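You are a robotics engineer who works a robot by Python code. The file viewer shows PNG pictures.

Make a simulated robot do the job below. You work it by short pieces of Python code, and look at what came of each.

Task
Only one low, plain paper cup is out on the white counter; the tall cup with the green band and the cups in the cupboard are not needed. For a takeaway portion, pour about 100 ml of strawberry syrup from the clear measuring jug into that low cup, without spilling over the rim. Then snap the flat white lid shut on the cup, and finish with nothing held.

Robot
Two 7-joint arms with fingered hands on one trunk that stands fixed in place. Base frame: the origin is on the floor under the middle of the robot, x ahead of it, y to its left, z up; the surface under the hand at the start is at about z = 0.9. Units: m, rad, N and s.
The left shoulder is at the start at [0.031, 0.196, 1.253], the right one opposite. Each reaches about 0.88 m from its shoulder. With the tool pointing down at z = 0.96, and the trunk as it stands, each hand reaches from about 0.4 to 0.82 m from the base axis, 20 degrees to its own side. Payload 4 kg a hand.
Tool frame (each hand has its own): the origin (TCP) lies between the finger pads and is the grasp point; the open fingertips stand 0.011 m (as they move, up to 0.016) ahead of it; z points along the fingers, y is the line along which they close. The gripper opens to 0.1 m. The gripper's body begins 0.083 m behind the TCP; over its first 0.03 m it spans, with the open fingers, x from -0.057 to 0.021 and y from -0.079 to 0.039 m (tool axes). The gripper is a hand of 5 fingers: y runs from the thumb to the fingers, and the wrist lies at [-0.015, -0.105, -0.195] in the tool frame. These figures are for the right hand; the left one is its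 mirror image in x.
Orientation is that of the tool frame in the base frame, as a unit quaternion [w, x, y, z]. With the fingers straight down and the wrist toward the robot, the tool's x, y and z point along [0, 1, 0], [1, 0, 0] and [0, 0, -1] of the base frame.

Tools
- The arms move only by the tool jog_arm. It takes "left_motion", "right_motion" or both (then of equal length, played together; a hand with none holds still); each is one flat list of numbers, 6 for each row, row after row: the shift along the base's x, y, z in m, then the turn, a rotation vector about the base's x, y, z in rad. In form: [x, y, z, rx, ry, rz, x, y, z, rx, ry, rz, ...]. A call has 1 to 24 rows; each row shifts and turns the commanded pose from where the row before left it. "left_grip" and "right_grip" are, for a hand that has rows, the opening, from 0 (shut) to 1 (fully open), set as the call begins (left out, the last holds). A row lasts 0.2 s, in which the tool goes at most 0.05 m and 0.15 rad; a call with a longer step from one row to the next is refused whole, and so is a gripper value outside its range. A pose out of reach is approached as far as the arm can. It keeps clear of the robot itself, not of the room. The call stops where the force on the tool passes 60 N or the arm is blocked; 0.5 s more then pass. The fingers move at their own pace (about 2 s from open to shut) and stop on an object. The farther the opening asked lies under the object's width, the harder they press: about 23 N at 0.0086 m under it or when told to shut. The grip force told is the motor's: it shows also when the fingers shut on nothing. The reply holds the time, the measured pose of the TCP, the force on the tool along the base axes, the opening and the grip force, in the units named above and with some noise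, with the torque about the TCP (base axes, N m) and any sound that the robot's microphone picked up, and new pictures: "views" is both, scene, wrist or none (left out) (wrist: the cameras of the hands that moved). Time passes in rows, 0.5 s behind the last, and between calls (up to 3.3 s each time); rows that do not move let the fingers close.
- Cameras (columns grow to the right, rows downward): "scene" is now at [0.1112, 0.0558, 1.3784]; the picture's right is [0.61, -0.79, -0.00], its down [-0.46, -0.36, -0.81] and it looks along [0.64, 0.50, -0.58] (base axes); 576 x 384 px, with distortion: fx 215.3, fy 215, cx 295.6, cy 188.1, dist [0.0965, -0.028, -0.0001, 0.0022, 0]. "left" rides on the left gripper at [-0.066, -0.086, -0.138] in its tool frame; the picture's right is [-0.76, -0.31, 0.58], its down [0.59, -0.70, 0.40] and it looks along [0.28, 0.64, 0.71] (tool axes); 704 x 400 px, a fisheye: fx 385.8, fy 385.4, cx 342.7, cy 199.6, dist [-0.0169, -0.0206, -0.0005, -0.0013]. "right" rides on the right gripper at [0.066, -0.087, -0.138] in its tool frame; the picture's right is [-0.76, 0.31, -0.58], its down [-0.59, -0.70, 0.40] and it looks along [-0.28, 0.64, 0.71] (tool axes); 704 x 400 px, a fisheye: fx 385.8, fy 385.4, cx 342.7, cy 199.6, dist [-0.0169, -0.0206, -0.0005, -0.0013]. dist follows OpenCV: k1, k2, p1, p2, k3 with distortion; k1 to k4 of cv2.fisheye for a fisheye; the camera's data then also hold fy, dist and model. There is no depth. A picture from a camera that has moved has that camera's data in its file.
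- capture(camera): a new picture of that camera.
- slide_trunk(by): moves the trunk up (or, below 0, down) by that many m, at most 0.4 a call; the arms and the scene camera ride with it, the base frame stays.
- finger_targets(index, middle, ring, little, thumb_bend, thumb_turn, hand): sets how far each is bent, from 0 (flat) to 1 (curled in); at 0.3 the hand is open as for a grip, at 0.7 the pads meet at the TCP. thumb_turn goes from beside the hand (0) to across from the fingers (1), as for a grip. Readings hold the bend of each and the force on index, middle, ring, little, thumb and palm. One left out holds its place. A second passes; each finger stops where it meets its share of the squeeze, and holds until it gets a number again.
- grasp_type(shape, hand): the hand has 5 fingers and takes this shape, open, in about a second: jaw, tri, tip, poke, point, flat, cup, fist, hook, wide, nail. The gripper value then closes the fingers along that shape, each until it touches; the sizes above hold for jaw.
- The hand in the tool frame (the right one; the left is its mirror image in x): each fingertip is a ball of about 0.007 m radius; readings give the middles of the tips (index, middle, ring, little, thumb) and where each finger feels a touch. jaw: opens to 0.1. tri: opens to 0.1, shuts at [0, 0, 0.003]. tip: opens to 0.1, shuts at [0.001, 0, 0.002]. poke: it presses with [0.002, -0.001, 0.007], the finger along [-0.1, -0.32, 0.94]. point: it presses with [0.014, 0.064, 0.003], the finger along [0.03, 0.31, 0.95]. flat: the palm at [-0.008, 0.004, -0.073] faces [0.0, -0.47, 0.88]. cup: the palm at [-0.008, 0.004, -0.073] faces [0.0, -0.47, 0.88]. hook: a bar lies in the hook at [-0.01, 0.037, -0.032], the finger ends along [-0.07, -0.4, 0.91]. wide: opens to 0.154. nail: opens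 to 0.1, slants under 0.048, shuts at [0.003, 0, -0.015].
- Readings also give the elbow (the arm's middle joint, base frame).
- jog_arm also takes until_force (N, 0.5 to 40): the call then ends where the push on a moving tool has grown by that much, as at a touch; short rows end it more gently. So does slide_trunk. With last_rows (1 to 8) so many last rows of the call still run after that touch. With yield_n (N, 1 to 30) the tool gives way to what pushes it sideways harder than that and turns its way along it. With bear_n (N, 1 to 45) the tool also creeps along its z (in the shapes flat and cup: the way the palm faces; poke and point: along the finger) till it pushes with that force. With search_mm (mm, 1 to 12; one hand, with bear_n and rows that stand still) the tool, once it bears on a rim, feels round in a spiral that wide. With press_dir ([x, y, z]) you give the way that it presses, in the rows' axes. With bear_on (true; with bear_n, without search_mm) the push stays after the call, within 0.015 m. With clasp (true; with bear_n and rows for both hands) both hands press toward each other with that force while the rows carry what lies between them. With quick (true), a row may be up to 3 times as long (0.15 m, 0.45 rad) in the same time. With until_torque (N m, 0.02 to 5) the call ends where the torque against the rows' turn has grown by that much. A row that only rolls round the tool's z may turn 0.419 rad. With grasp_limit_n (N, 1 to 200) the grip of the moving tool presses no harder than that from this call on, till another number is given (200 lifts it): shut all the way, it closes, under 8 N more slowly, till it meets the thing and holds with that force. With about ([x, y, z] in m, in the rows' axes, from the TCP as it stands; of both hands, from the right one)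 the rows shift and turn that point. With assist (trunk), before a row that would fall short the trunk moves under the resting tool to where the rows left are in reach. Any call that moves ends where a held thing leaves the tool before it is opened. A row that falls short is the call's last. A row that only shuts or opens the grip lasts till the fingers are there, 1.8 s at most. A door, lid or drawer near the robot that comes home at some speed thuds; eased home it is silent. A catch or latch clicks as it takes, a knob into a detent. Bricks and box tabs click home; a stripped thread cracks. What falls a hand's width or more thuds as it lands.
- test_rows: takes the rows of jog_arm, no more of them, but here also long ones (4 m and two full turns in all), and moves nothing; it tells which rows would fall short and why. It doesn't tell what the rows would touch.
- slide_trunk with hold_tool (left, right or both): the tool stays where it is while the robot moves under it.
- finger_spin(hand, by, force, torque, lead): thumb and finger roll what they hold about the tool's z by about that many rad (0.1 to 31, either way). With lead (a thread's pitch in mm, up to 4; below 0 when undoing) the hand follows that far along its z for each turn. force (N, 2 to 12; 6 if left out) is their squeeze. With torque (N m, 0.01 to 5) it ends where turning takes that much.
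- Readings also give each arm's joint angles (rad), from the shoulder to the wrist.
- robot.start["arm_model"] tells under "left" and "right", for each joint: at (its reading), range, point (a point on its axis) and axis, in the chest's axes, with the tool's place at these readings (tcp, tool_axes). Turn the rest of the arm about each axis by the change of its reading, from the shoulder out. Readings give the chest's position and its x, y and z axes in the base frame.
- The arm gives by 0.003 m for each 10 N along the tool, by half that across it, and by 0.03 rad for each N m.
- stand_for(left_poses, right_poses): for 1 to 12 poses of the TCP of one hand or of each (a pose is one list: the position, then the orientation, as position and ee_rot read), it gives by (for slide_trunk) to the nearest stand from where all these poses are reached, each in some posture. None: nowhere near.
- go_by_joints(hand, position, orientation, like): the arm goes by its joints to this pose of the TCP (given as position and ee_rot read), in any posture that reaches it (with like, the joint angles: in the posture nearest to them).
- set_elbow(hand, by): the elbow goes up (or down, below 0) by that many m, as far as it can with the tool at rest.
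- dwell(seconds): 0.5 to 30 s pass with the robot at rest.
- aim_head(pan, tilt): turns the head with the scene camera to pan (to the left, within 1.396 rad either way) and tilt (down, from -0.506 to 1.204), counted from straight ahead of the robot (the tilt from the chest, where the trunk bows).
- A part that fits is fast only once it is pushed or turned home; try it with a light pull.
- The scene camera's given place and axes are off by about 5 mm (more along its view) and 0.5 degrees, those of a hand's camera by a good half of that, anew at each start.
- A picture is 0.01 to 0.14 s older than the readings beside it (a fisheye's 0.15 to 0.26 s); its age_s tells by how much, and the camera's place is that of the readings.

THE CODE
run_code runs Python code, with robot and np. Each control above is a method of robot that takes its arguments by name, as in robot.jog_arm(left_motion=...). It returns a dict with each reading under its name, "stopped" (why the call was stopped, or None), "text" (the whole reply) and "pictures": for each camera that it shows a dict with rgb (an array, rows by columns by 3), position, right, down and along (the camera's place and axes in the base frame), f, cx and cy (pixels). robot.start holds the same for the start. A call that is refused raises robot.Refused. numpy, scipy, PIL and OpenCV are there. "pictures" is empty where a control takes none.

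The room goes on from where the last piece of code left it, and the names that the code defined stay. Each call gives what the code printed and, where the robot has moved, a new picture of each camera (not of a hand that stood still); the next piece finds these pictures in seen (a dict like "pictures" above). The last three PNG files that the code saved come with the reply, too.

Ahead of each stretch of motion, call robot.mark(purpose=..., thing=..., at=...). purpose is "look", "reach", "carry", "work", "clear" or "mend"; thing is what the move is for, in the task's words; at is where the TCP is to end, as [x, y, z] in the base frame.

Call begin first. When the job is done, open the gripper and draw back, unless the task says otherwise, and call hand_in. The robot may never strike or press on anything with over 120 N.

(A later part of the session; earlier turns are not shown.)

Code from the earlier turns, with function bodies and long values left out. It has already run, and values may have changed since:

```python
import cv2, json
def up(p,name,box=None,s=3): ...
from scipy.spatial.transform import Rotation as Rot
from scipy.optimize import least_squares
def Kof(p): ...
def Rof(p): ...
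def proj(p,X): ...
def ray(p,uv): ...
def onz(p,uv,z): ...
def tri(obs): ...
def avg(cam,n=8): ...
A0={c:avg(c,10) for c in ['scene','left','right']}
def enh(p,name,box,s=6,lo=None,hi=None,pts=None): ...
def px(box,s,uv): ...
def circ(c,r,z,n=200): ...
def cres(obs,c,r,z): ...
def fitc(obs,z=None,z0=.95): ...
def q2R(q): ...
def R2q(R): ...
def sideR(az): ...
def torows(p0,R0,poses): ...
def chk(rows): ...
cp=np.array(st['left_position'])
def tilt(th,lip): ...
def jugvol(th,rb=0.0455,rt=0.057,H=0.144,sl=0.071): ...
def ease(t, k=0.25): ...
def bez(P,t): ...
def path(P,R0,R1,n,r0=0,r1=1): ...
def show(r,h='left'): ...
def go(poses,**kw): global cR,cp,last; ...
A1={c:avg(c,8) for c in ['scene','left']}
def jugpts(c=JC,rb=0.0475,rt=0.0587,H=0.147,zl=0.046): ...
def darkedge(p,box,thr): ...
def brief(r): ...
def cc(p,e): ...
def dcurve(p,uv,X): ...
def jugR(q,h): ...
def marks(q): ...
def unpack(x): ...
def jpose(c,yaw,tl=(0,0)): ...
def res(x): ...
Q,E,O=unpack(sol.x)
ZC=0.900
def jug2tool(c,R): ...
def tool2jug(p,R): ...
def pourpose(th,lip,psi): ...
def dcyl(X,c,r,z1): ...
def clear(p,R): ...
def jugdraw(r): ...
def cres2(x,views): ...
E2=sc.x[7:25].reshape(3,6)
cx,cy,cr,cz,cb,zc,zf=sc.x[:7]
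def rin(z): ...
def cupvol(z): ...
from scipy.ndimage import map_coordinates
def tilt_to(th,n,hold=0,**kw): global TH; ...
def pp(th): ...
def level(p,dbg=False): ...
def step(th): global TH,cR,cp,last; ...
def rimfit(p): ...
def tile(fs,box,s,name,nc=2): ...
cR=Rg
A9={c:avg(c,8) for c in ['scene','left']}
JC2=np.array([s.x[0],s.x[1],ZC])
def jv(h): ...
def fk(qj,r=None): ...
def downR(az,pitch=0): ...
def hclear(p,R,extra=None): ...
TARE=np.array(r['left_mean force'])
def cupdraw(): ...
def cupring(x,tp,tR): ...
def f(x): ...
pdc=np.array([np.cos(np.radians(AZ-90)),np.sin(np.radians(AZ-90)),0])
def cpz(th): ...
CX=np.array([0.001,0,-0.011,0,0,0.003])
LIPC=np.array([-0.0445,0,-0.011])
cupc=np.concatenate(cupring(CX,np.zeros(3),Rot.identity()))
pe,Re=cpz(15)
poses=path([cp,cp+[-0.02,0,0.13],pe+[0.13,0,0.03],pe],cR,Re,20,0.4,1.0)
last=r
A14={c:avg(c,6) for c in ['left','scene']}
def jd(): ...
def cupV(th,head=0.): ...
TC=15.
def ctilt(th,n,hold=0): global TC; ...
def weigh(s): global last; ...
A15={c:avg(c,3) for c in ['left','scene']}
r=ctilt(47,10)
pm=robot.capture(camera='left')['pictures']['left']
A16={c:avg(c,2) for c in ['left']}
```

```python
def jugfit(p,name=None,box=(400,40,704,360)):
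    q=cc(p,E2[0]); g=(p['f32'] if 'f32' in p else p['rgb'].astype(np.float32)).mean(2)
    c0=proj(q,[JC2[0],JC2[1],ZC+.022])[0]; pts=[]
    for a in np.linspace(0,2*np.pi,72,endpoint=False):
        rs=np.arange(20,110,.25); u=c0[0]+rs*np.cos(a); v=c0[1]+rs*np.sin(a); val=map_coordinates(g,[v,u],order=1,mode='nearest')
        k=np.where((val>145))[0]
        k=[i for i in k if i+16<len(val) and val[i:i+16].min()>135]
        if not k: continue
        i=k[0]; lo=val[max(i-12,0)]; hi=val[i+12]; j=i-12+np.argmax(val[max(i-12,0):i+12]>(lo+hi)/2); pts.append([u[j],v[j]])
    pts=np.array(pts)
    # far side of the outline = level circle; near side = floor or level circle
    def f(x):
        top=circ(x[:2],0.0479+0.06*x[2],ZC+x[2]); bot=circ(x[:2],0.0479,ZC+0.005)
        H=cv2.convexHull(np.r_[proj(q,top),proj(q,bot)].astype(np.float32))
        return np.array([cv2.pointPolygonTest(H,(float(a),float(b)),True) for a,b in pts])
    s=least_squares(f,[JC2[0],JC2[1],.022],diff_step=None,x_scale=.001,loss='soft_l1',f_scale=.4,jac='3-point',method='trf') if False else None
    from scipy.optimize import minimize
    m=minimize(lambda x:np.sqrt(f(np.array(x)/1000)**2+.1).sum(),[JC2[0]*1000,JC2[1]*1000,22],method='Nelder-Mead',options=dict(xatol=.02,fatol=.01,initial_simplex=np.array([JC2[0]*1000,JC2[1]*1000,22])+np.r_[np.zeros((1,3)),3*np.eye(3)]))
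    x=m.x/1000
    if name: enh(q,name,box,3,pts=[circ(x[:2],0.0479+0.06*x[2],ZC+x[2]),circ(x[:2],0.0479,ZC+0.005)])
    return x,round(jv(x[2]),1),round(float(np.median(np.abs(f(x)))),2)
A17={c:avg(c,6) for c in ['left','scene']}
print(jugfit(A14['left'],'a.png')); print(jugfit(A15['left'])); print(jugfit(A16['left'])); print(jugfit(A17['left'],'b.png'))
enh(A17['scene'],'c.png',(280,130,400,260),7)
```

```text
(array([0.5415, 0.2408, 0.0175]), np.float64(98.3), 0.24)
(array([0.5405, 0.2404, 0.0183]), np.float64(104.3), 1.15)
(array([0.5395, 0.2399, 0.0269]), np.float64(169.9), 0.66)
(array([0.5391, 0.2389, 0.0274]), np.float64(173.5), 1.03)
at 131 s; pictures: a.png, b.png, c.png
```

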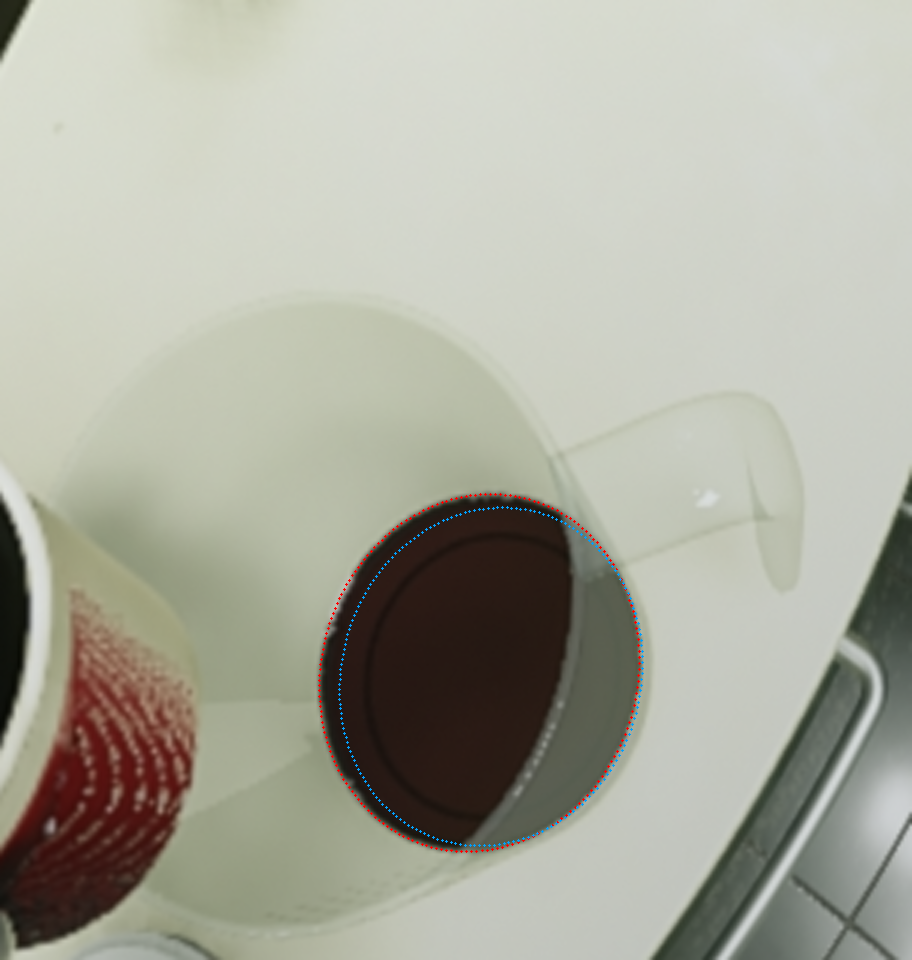

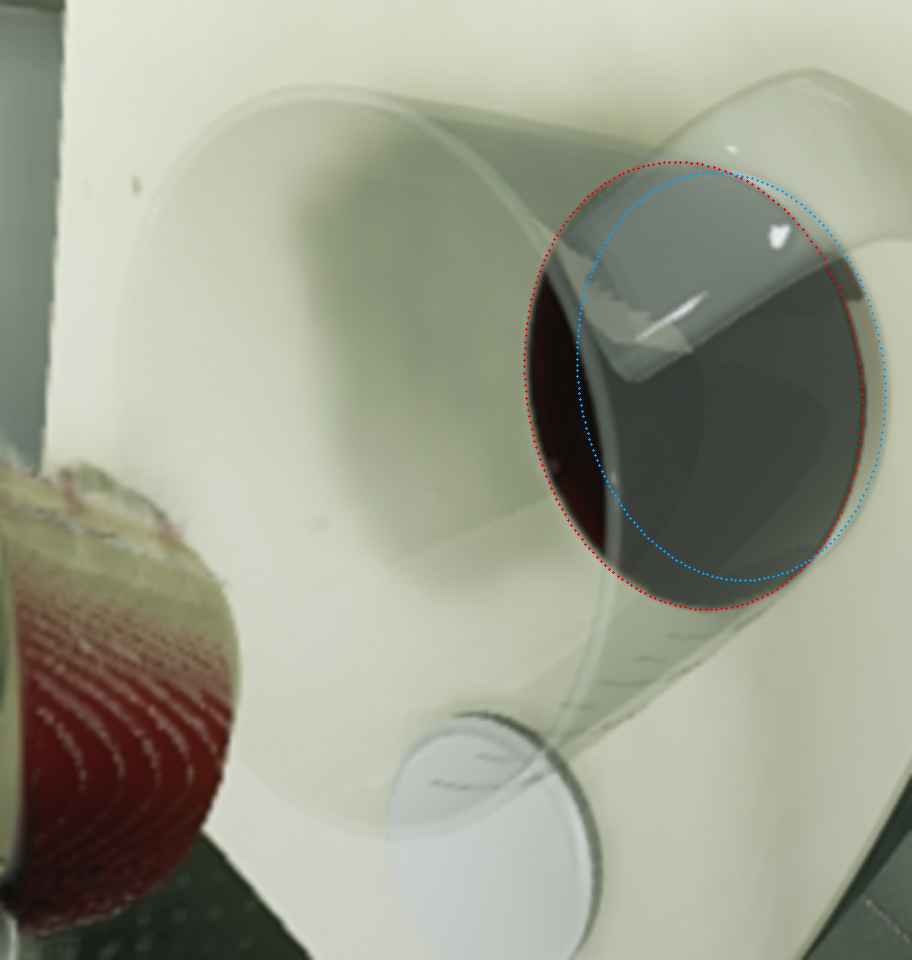

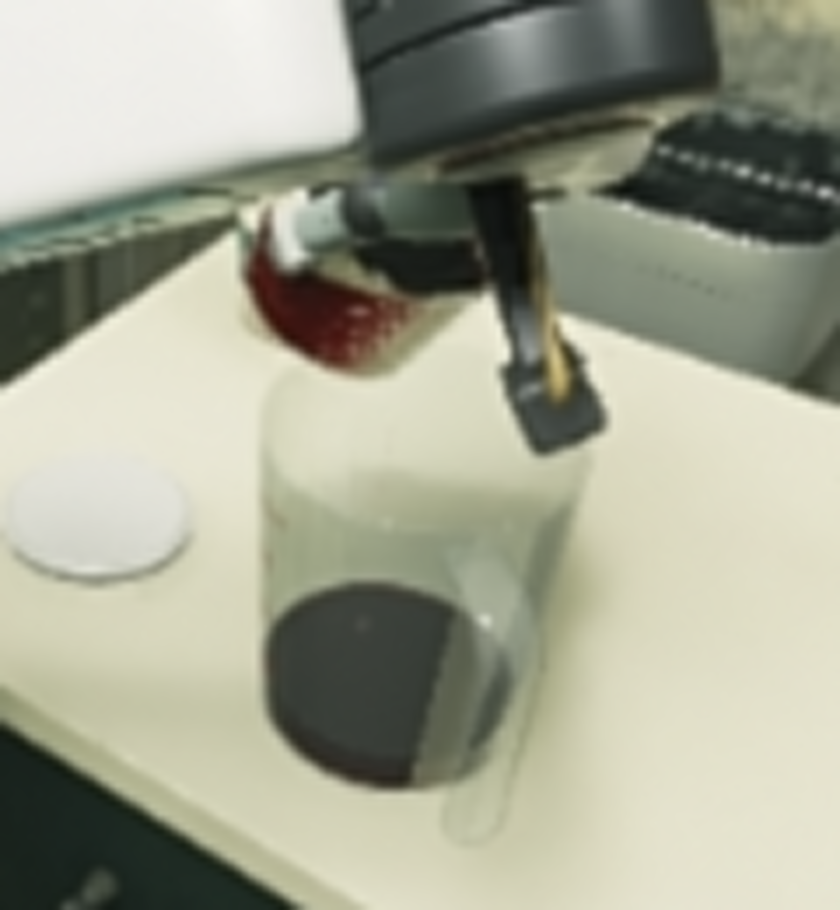

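```python
def sjug(p,dbg=False):
    q=cc(p,E[2]); e=darkedge(p,(312,200,360,250),140)
    ctr=(e[:,0].min()+e[:,0].max())/2
    top=e[(e[:,1]<e[:,1].min()+7)&(e[:,0]<ctr+8)][::4]; low=e[(e[:,1]>e[:,1].max()-8)&(e[:,0]<ctr+4)][::4]
    def f(x): return np.r_[dcurve(q,top,circ(x[:2],0.0479+0.06*x[2],ZC+x[2])),dcurve(q,low,circ(x[:2],0.0470,ZC+0.005))]
    s=least_squares(f,[JC2[0],JC2[1],.025],x_scale=.01); return s.x,round(jv(s.x[2]),1),round(np.std(s.fun),2)
for nm,A in [('A0',A0),('A1',A1),('A9',A9),('A14',A14),('A15',A15),('A17',A17)]: print(nm,sjug(A['scene']))
```

```text
A0 (array([0.5343, 0.2418, 0.0447]), np.float64(310.4), np.float64(0.09))
A1 (array([0.5343, 0.242 , 0.0447]), np.float64(309.8), np.float64(0.08))
A9 (array([0.5363, 0.2408, 0.0199]), np.float64(116.2), np.float64(0.06))
A14 (array([0.5361, 0.2411, 0.021 ]), np.float64(125.1), np.float64(0.07))
A15 (array([0.535 , 0.2426, 0.0234]), np.float64(143.5), np.float64(0.53))
A17 (array([0.5364, 0.2315, 0.0409]), np.float64(280.0), np.float64(2.02))
at 131 s; pictures: none, as the robot has not moved
```

```python
def sjug(p,name=None):
    q=cc(p,E[2]); g=(p['f32'] if 'f32' in p else p['rgb'].astype(np.float32))[:,:,1]; top=[];low=[]
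    c0=proj(q,[JC2[0],JC2[1],ZC+.012])[0]; u0=int(round(c0[0])); v0=int(round(c0[1]))
    for u in range(u0-12,u0+3):
        for sg,lst in ((-1,top),(1,low)):
            vs=v0+sg*np.arange(0,26,.1); val=map_coordinates(g,[vs,np.full_like(vs,u)],order=1); i=np.argmax(val>130)
            lo=val[max(i-25,0)]; hi=val[min(i+25,len(val)-1)]; j=np.argmax(val>(lo+hi)/2); lst.append([u,vs[j]])
    top=np.array(top);low=np.array(low)
    def f(x): return np.r_[dcurve(q,top,circ(x[:2],0.0479+0.06*x[2],ZC+x[2])),dcurve(q,low,circ(x[:2],0.0470,ZC+0.005))]
    s=least_squares(f,[JC2[0],JC2[1],.025],x_scale=.01,loss='soft_l1',f_scale=.2)
    return s.x,round(jv(s.x[2]),1),round(np.std(s.fun),2)
for nm,A in [('A0',A0),('A1',A1),('A9',A9),('A14',A14),('A15',A15),('A17',A17)]: print(nm,sjug(A['scene']))
```

```text
A0 (array([0.534 , 0.2418, 0.0449]), np.float64(311.7), np.float64(0.07))
A1 (array([0.5342, 0.2416, 0.045 ]), np.float64(312.1), np.float64(0.07))
A9 (array([0.536 , 0.2408, 0.0198]), np.float64(115.6), np.float64(0.06))
A14 (array([0.5358, 0.2408, 0.02  ]), np.float64(117.3), np.float64(0.06))
A15 (array([0.5356, 0.2403, 0.0204]), np.float64(120.7), np.float64(0.08))
A17 (array([0.5353, 0.2395, 0.0273]), np.float64(172.7), np.float64(0.08))
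at 131 s; pictures: none, as the robot has not moved
```

```python
print(cp,(cp-JC2)@pdc)
pA=cp.copy(); pB=np.array([JC2[0],JC2[1],1.120])-0.022*pdc
cpz0=cpz
def cpz(th):
    k=np.clip((th-47)/5.,0,1); return pA*(1-k)+pB*k,cpz0(th)[1]
print(hclear(*cpz(54)),hclear(*cpz(62)))
r=ctilt(54,6); enh(r['pictures']['left'],'a.png',(200,0,704,400),2)
for i in range(3):
    weigh(2); print(sjug(robot.capture(camera='scene')['pictures']['scene']))
A18={c:avg(c,4) for c in ['left','scene']}
print(sjug(A18['scene']))
enh(A18['left'],'b.png',(200,0,704,400),3)
enh(A18['scene'],'c.png',(280,130,400,260),7)
```

```text
[0.5496 0.2696 1.1196] -0.03039381774059206
[0.199  0.052  0.2266 0.1942] [0.1989 0.0519 0.2279 0.1933]
rows (6, np.float64(0.0026136840646246956), np.float64(0.02714956614213413))
err [-0.0003  0.     -0.0009] [-0.0045  0.0022 -0.0013]
t 135.6 th 54 None 0.0688 [2.8, 1.7, 0.0, 0.0, 4.5, 0.1] None
t 138.1 W 1.97 [0.15, 0.01, -1.9] 0.0688
(array([0.5351, 0.2402, 0.0289]), np.float64(185.4), np.float64(0.08))
t 140.1 W 1.98 [0.23, 0.02, -1.91] 0.0688
(array([0.5354, 0.2398, 0.0295]), np.float64(190.1), np.float64(0.07))
t 142.2 W 2.03 [-0.02, 0.02, -1.96] 0.0688
(array([0.5353, 0.2402, 0.0297]), np.float64(192.0), np.float64(0.08))
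(array([0.5352, 0.2401, 0.0299]), np.float64(193.0), np.float64(0.08))
at 142 s; pictures: scene, left, a.png, b.png, c.png
```

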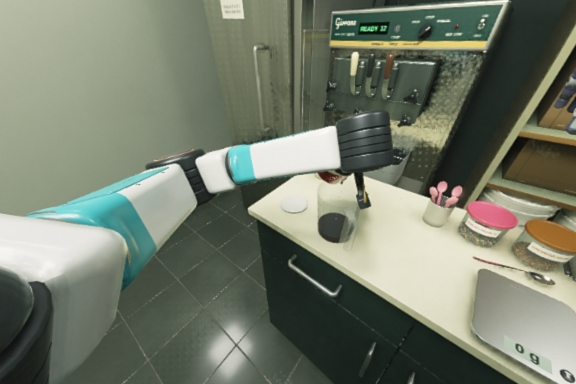

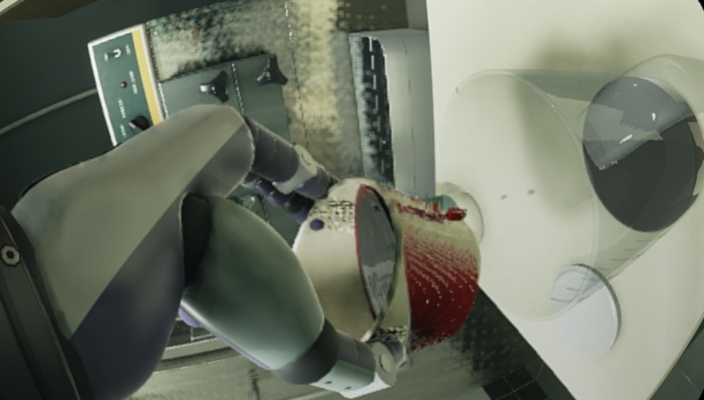

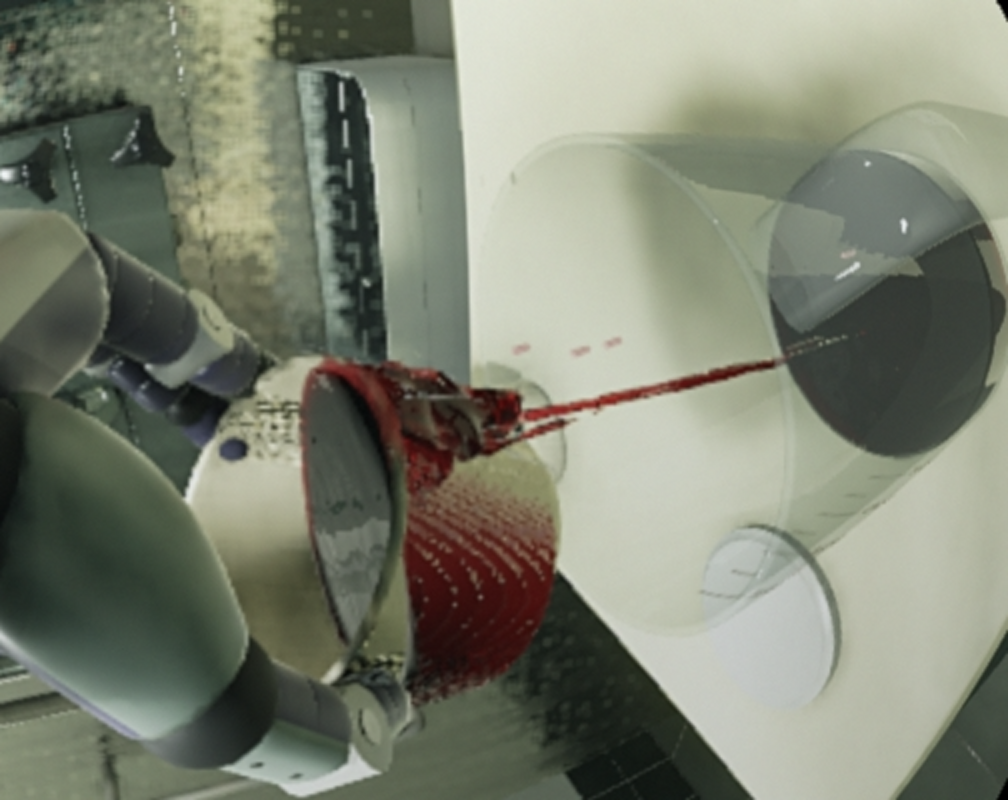

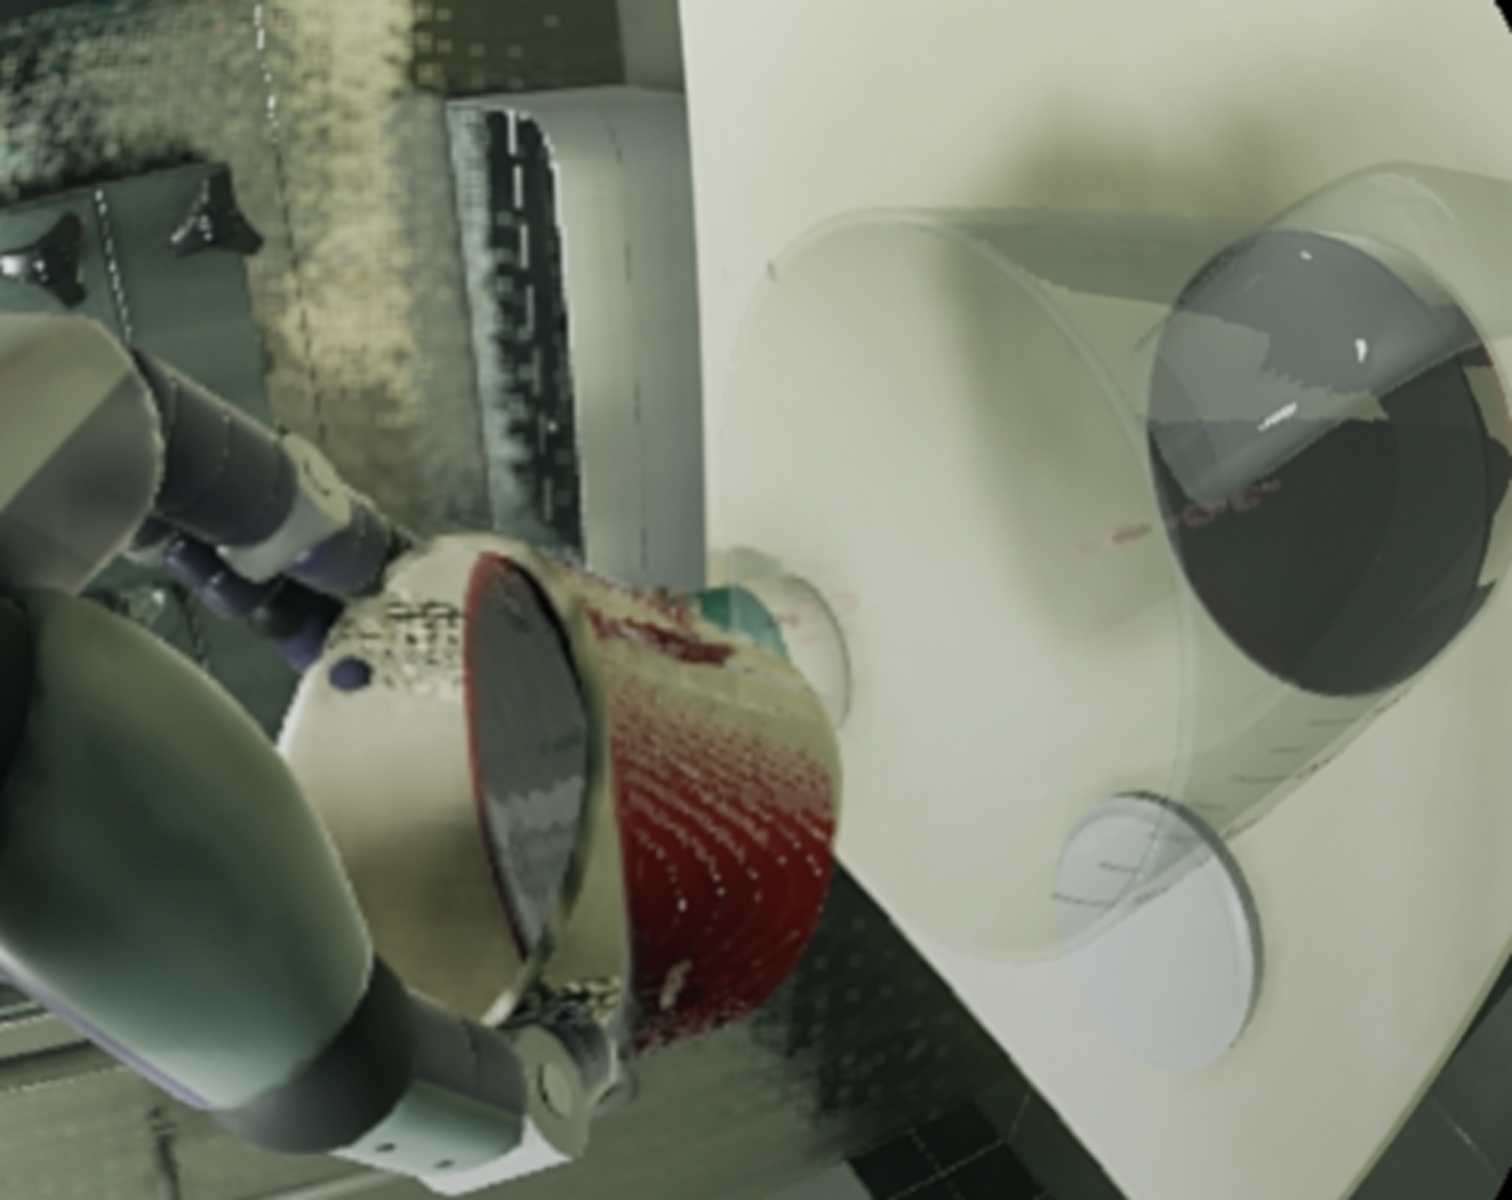

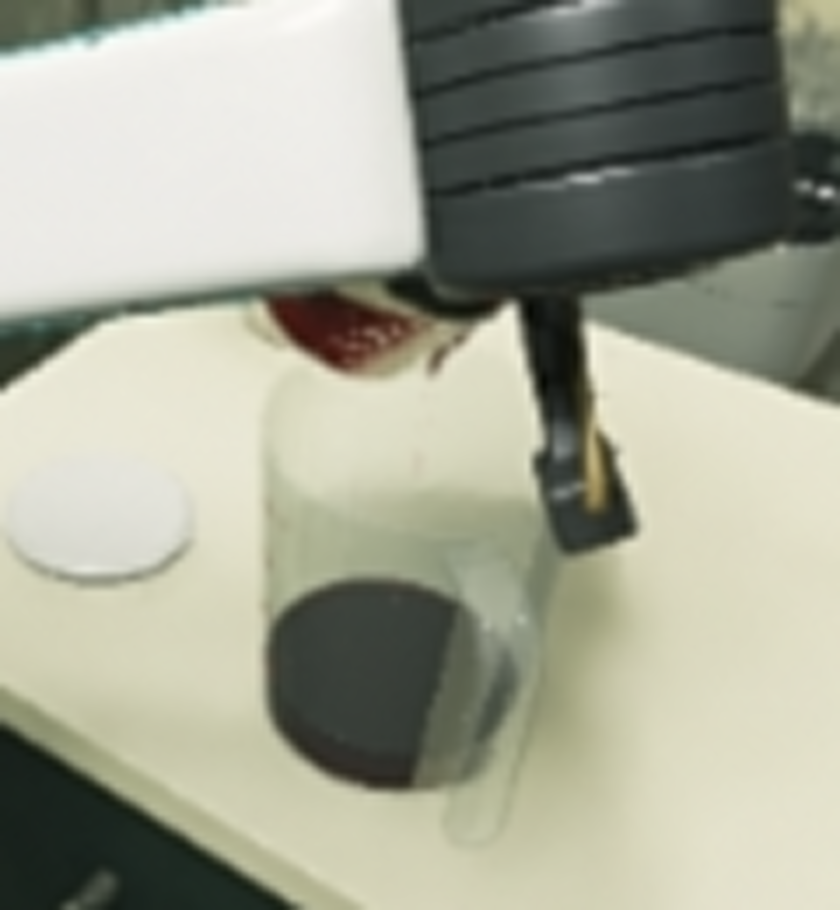

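```python
print(sjug(robot.capture(camera='scene')['pictures']['scene']))
r=ctilt(58.5,4)
for i in range(4):
    weigh(1.5); x,v,e=sjug(robot.capture(camera='scene')['pictures']['scene']); print(x,v,e)
    if v>=207 and e<0.3: break
enh(robot.capture(camera='scene')['pictures']['scene'],'c.png',(280,130,400,260),7)
# right the cup over the jug's mouth
pu=np.array([JC2[0],JC2[1],1.117])-0.012*pdc
poses=path([cp,pu],cR,cpz0(8)[1],10)
r=go(poses); TC=8
weigh(3)
A19={c:avg(c,6) for c in ['left','scene']}
print(sjug(A19['scene']))
enh(A19['left'],'b.png',(200,60,704,400),3)
enh(A19['scene'],'a.png',(280,130,400,260),7)
```

```text
(array([0.5353, 0.24  , 0.0301]), np.float64(194.9), np.float64(1.75))
rows (4, np.float64(0.0), np.float64(0.026179938779915052))
err [0.     0.0016 0.0002] [0.0016 0.0008 0.0008]
t 147.2 th 58.5 None 0.0688 [2.9, 1.6, 0.0, 0.0, 4.5, 0.0] None
t 148.7 W 2.01 [0.23, -0.02, -1.94] 0.0688
[0.5352 0.2403 0.0317] 207.3 1.27
t 150.3 W 1.88 [-0.01, -0.09, -1.81] 0.0688
[0.535  0.2405 0.0325] 213.5 0.08
rows (10, np.float64(0.001392040867854805), np.float64(0.11751883630095167))
err [0.0013 0.0018 0.0003] [ 0.0032 -0.0048  0.0013]
t 156.2 W 1.84 [0.0, -0.06, -1.77] 0.0676
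(array([0.5364, 0.2406, 0.03  ]), np.float64(193.6), np.float64(0.07))
at 156 s; pictures: scene, left, c.png, b.png, a.png
```

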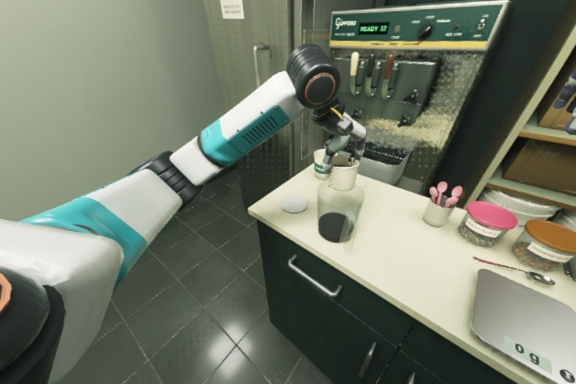

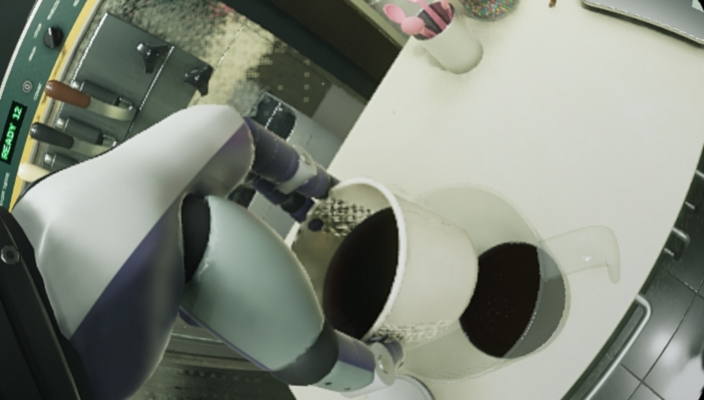

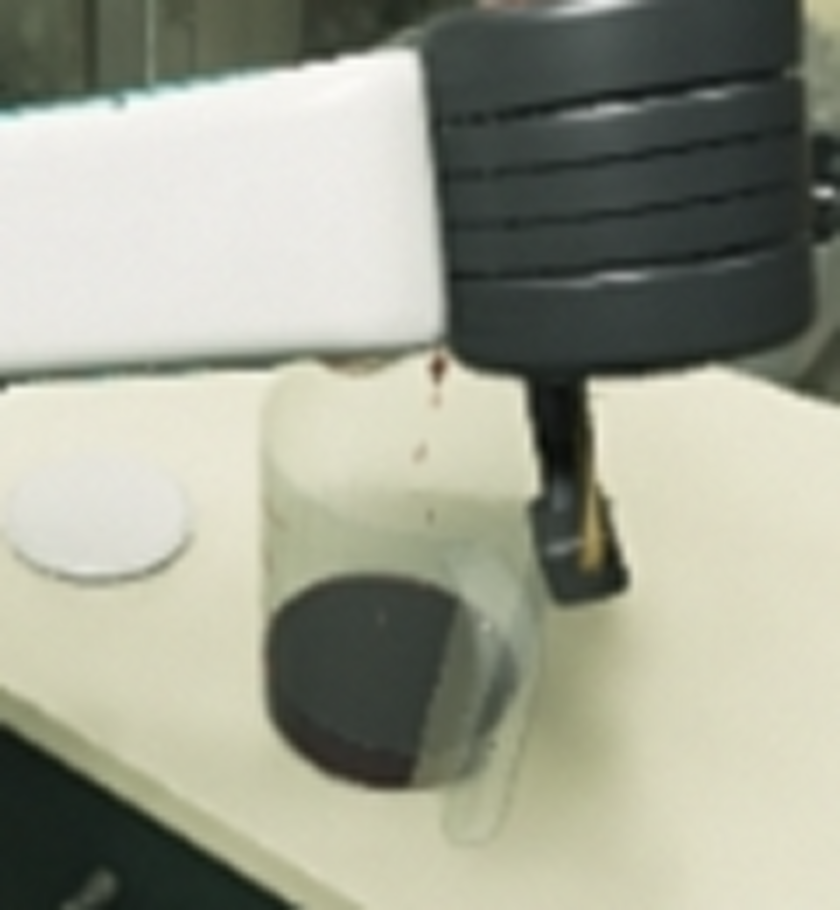

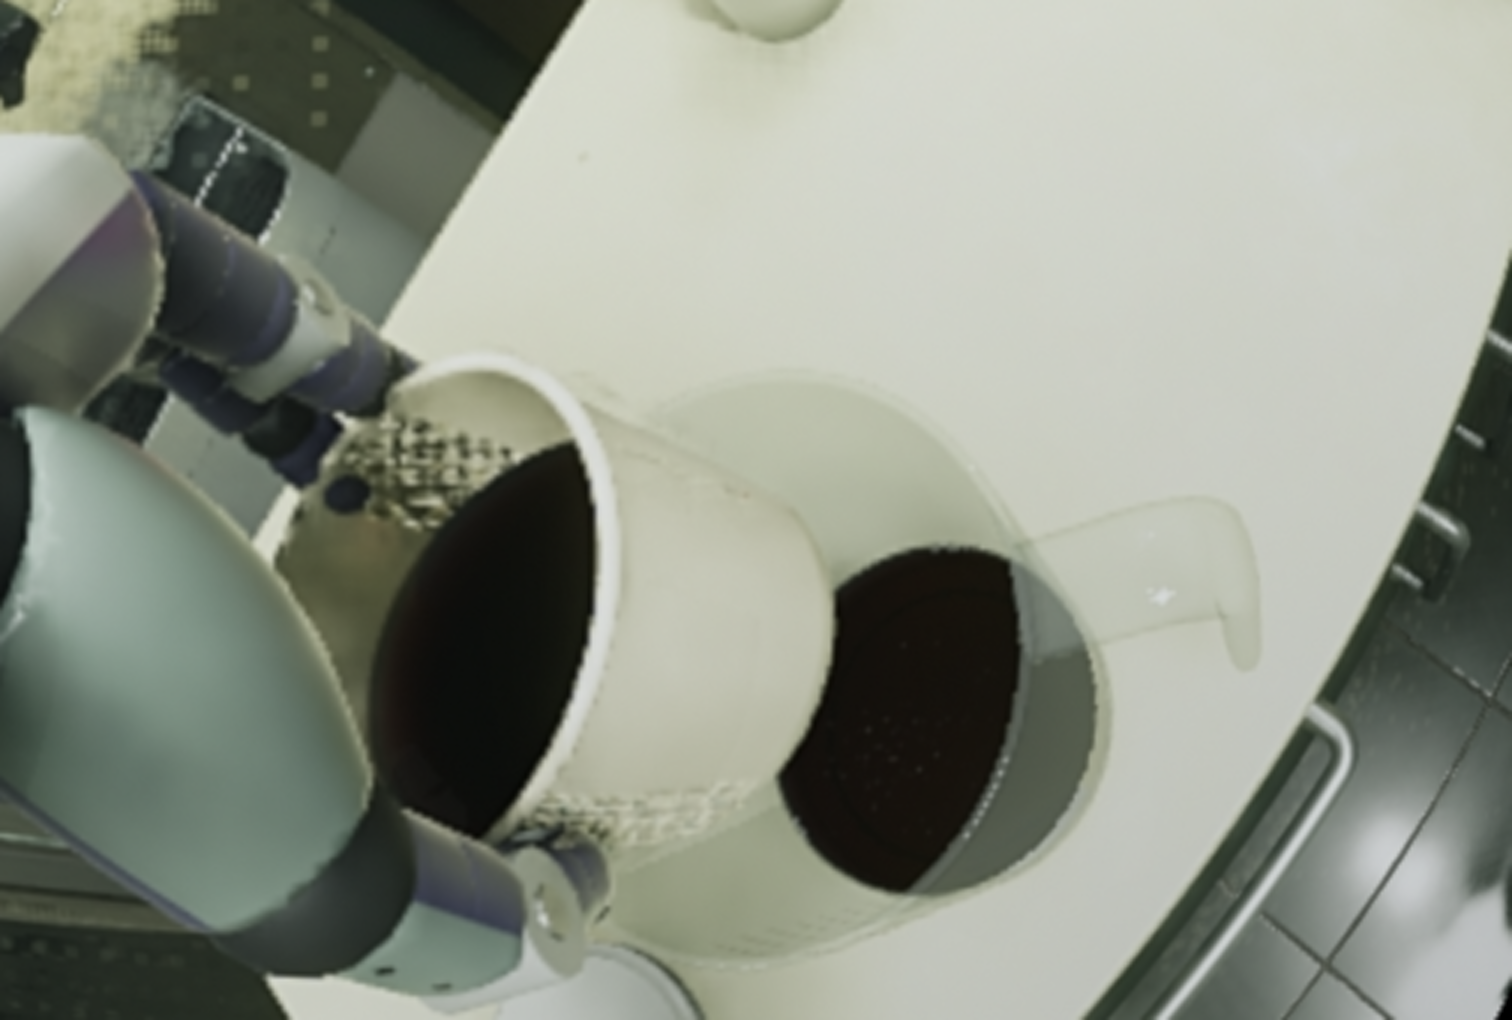

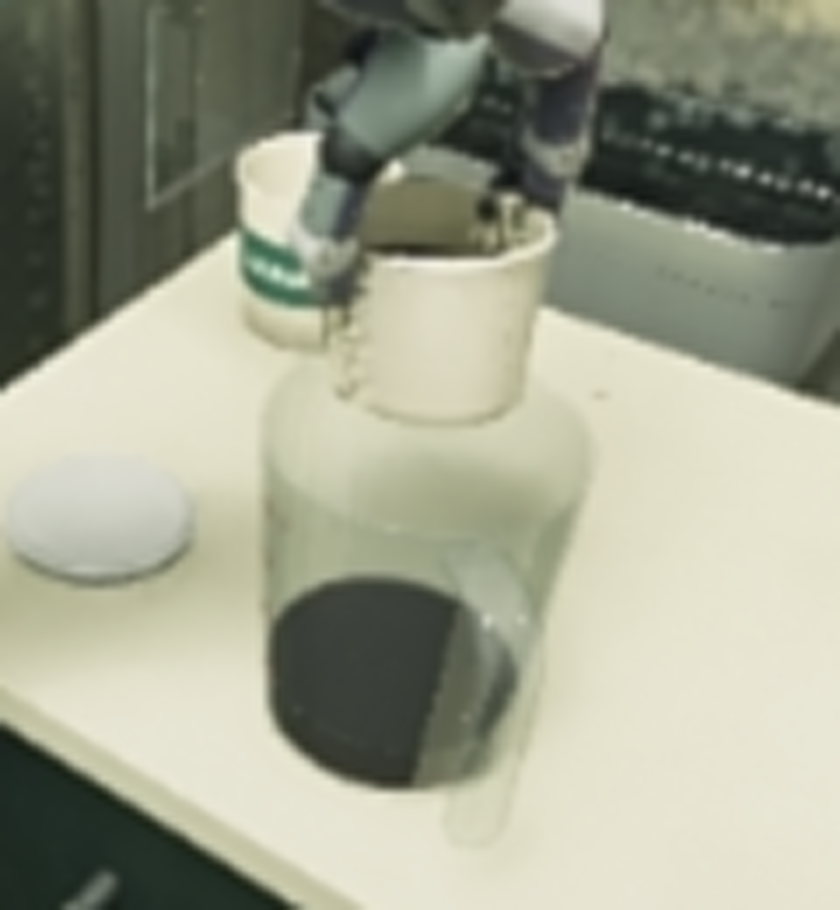

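```python
poses=path([cp,pB],cR,cpz0(57)[1],10)[:-1]
poses+= [(pB,cpz0(t)[1]) for t in (58.5,60.5,62.3,63.4,63.8)]
r=go(poses,views='both'); TC=63.8
enh(r['pictures']['left'],'c.png',(200,0,704,400),2)
weigh(3)
r=go(path([cp,pu],cR,cpz0(19)[1],10)); TC=19
weigh(2); weigh(4)
A20={c:avg(c,6) for c in ['left','scene']}
print(sjug(A20['scene']))
enh(A20['left'],'b.png',(200,60,704,400),3)
enh(A20['scene'],'a.png',(280,130,400,260),7)
```

```text
rows (14, np.float64(0.0013920408678547412), np.float64(0.11402817779696293))
err [-0.0015  0.002  -0.0008] [ 0.0005  0.0008 -0.002 ]
t 163.0 W 1.56 [0.08, 0.09, -1.49] 0.0657
rows (10, np.float64(0.001392040867854805), np.float64(0.10425433398579471))
err [ 0.0009 -0.0001  0.002 ] [0.0002 0.0007 0.0005]
t 167.2 W 1.51 [0.14, 0.24, -1.44] 0.0663
t 171.3 W 1.63 [0.22, -0.08, -1.56] 0.0686
(array([0.5361, 0.2407, 0.0314]), np.float64(205.1), np.float64(0.08))
at 172 s; pictures: scene, left, c.png, b.png, a.png
```

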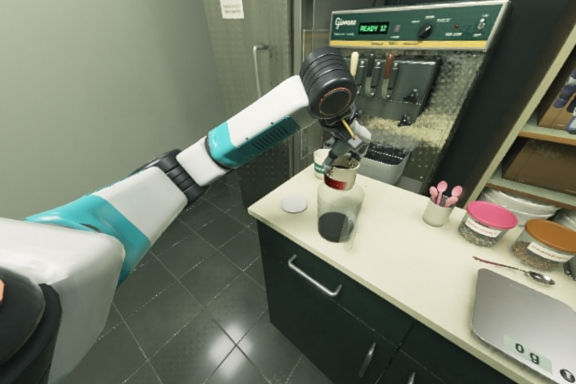

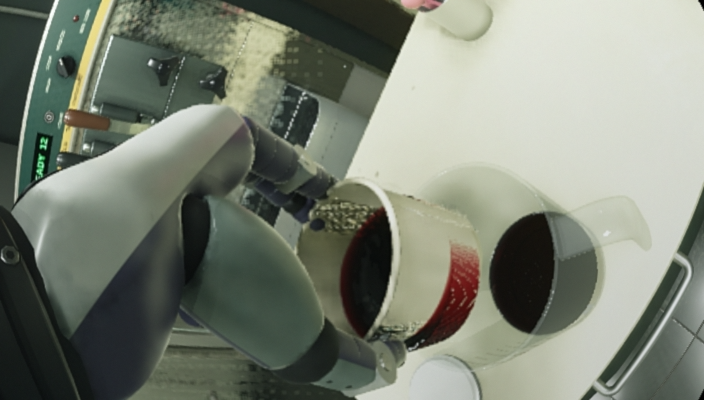

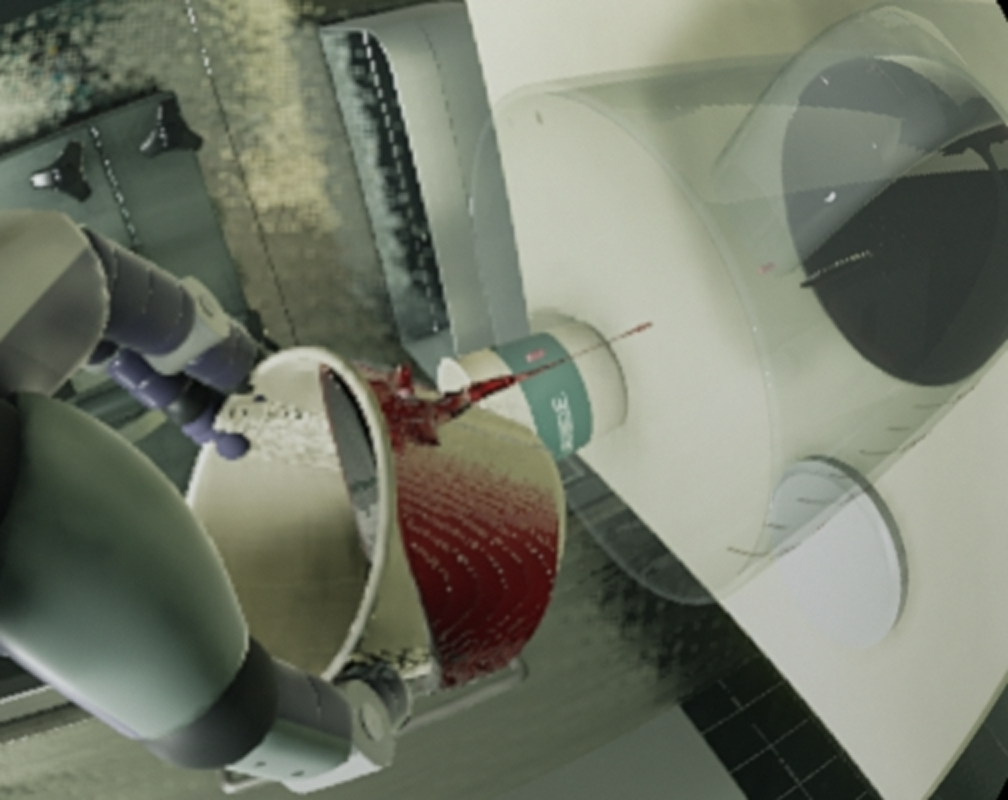

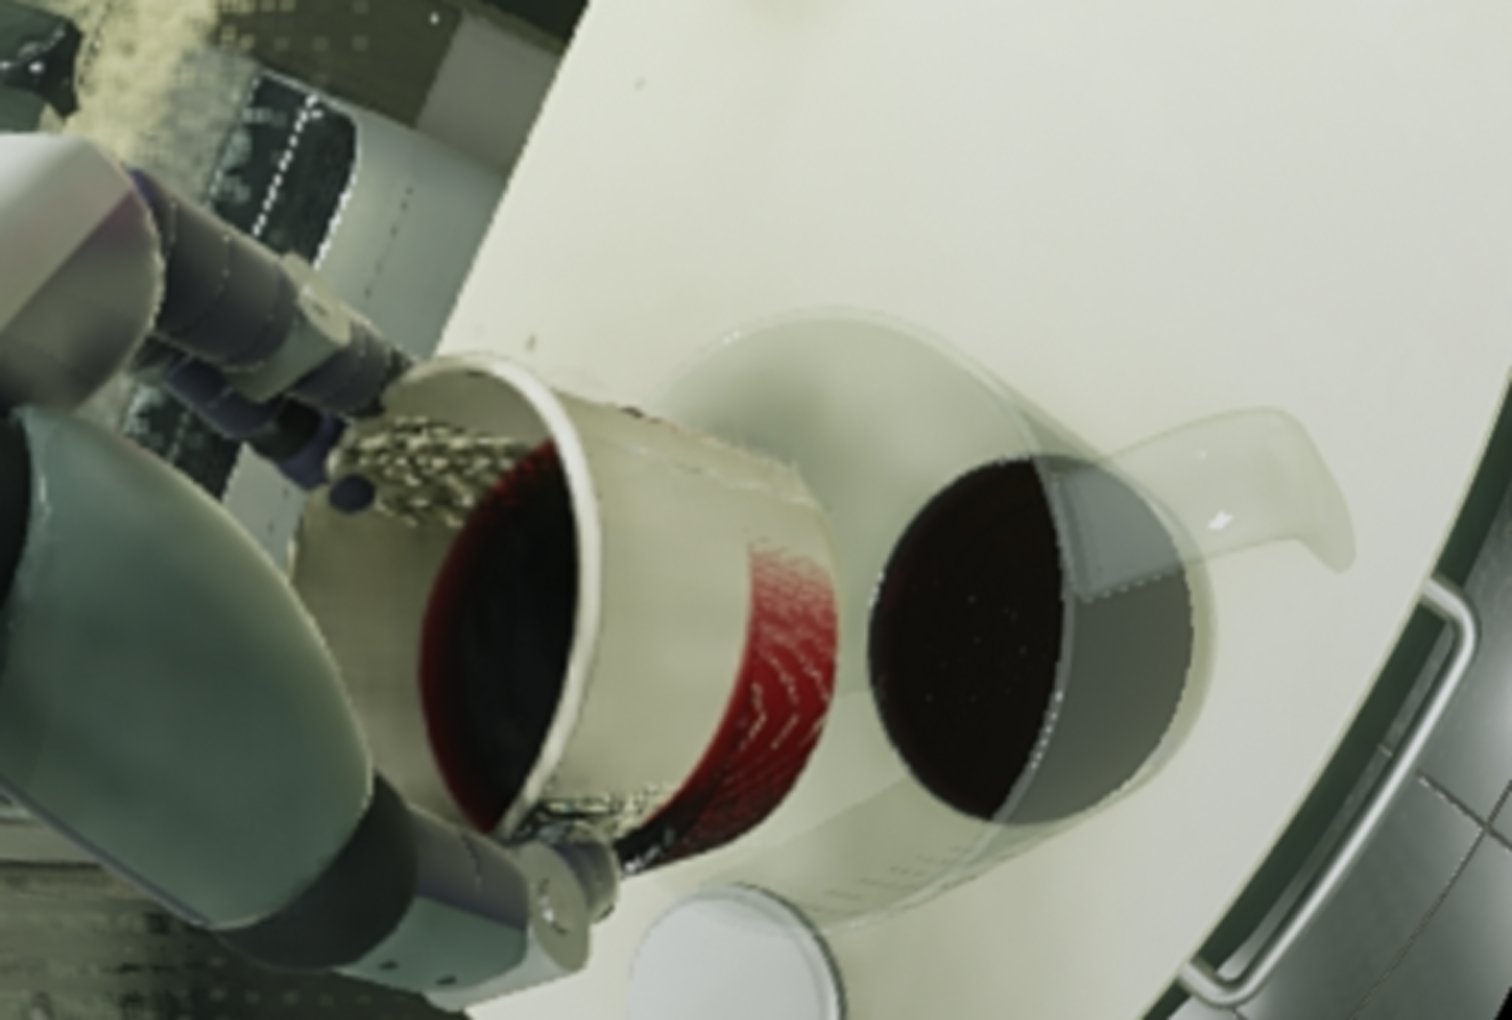

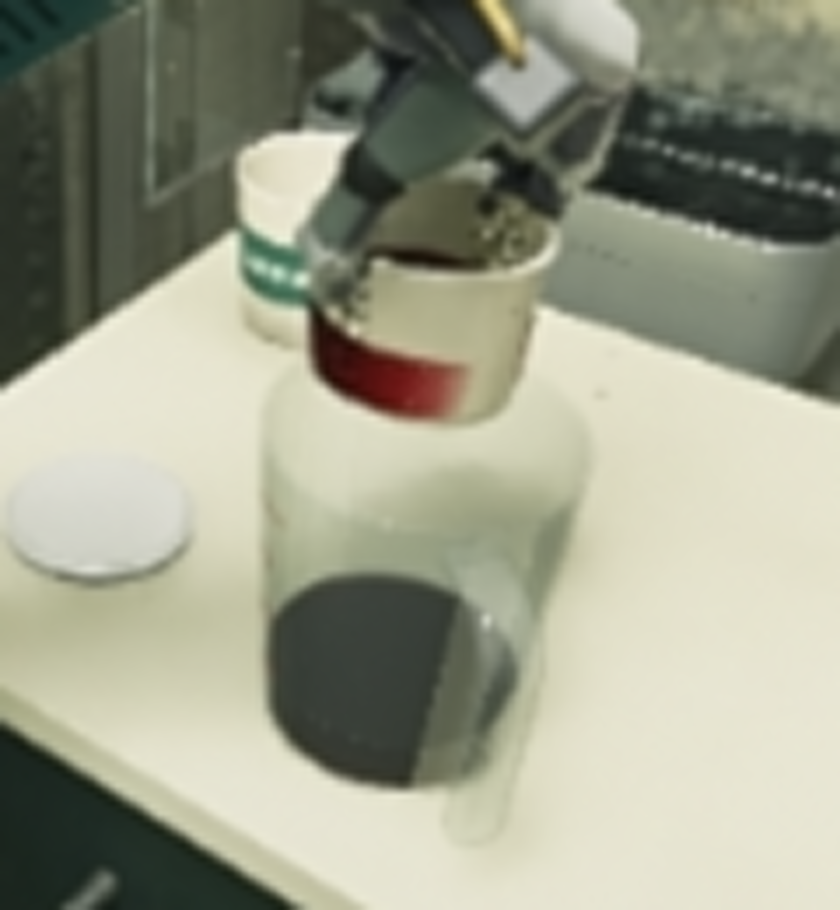

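```python
b20=(200,60,704,400); s20=(280,130,400,260)
rim20=px(b20,3,[(420,370),(470,360),(520,375),(560,415),(585,480),(592,560),(585,650),(565,730),(535,795),(292,560)])
base20=px(b20,3,[(822,510),(836,580),(839,650),(828,730),(795,790),(745,835),(690,858)])
rimS20=px(s20,7,[(385,268),(440,275),(500,273),(540,258),(556,232)])
baseS20=px(s20,7,[(318,372),(355,400),(410,420),(460,421),(500,408),(520,385)])
tp,tR=np.array(last['left_position']),q2R(last['left_ee_rot']); l20=cc(A20['left'],E2[0]); sc20=cc(A20['scene'],(E[2]+E2[2])/2)
def cupring2(x,tp,tR):
    a=np.linspace(0,2*np.pi,200,endpoint=False); Rc=Rot.from_rotvec([x[3],x[4],0])
    rim=np.c_[(cr+x[5])*np.cos(a),(cr-x[6])*np.sin(a),0*a]; base=np.c_[cb*np.cos(a),cb*np.sin(a),0*a+cz-zc]
    return [tR.apply(Rc.apply(X)+x[:3])+tp for X in (rim,base)]
def f(x):
    a,b=cupring2(x,tp,tR); q=dict(sc20); q['cx']=sc20['cx']+x[7]*100; q['cy']=sc20['cy']+x[8]*100
    return np.r_[dcurve(l20,rim20,a),dcurve(l20,base20,b),2*dcurve(q,rimS20,a),2*dcurve(q,baseS20,b),(x[2]+.011)/.003,x[1]/.002,x[7:]*100/1.]
s=least_squares(f,[0,0,-.011,0,-.3,.002,.006,0,0],x_scale=.01); CX2=s.x; print(CX2,np.std(s.fun))
Rc=Rot.from_rotvec([CX2[3],CX2[4],0]); print('cup axis (down) in base',(tR*Rc).apply([0,0,1]))
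enh(l20,'a.png',(250,130,520,400),4,pts=cupring2(CX2,tp,tR)); enh(sc20,'b.png',s20,7,pts=cupring2(CX2,tp,tR))
```

```text
[ 0.0002  0.0028 -0.0048  0.0191 -0.3659 -0.0014  0.0064 -0.0029 -0.011 ] 1.1094760496520892
cup axis (down) in base [-0.0295 -0.023  -0.9993]
at 172 s; pictures: a.png, b.png
```

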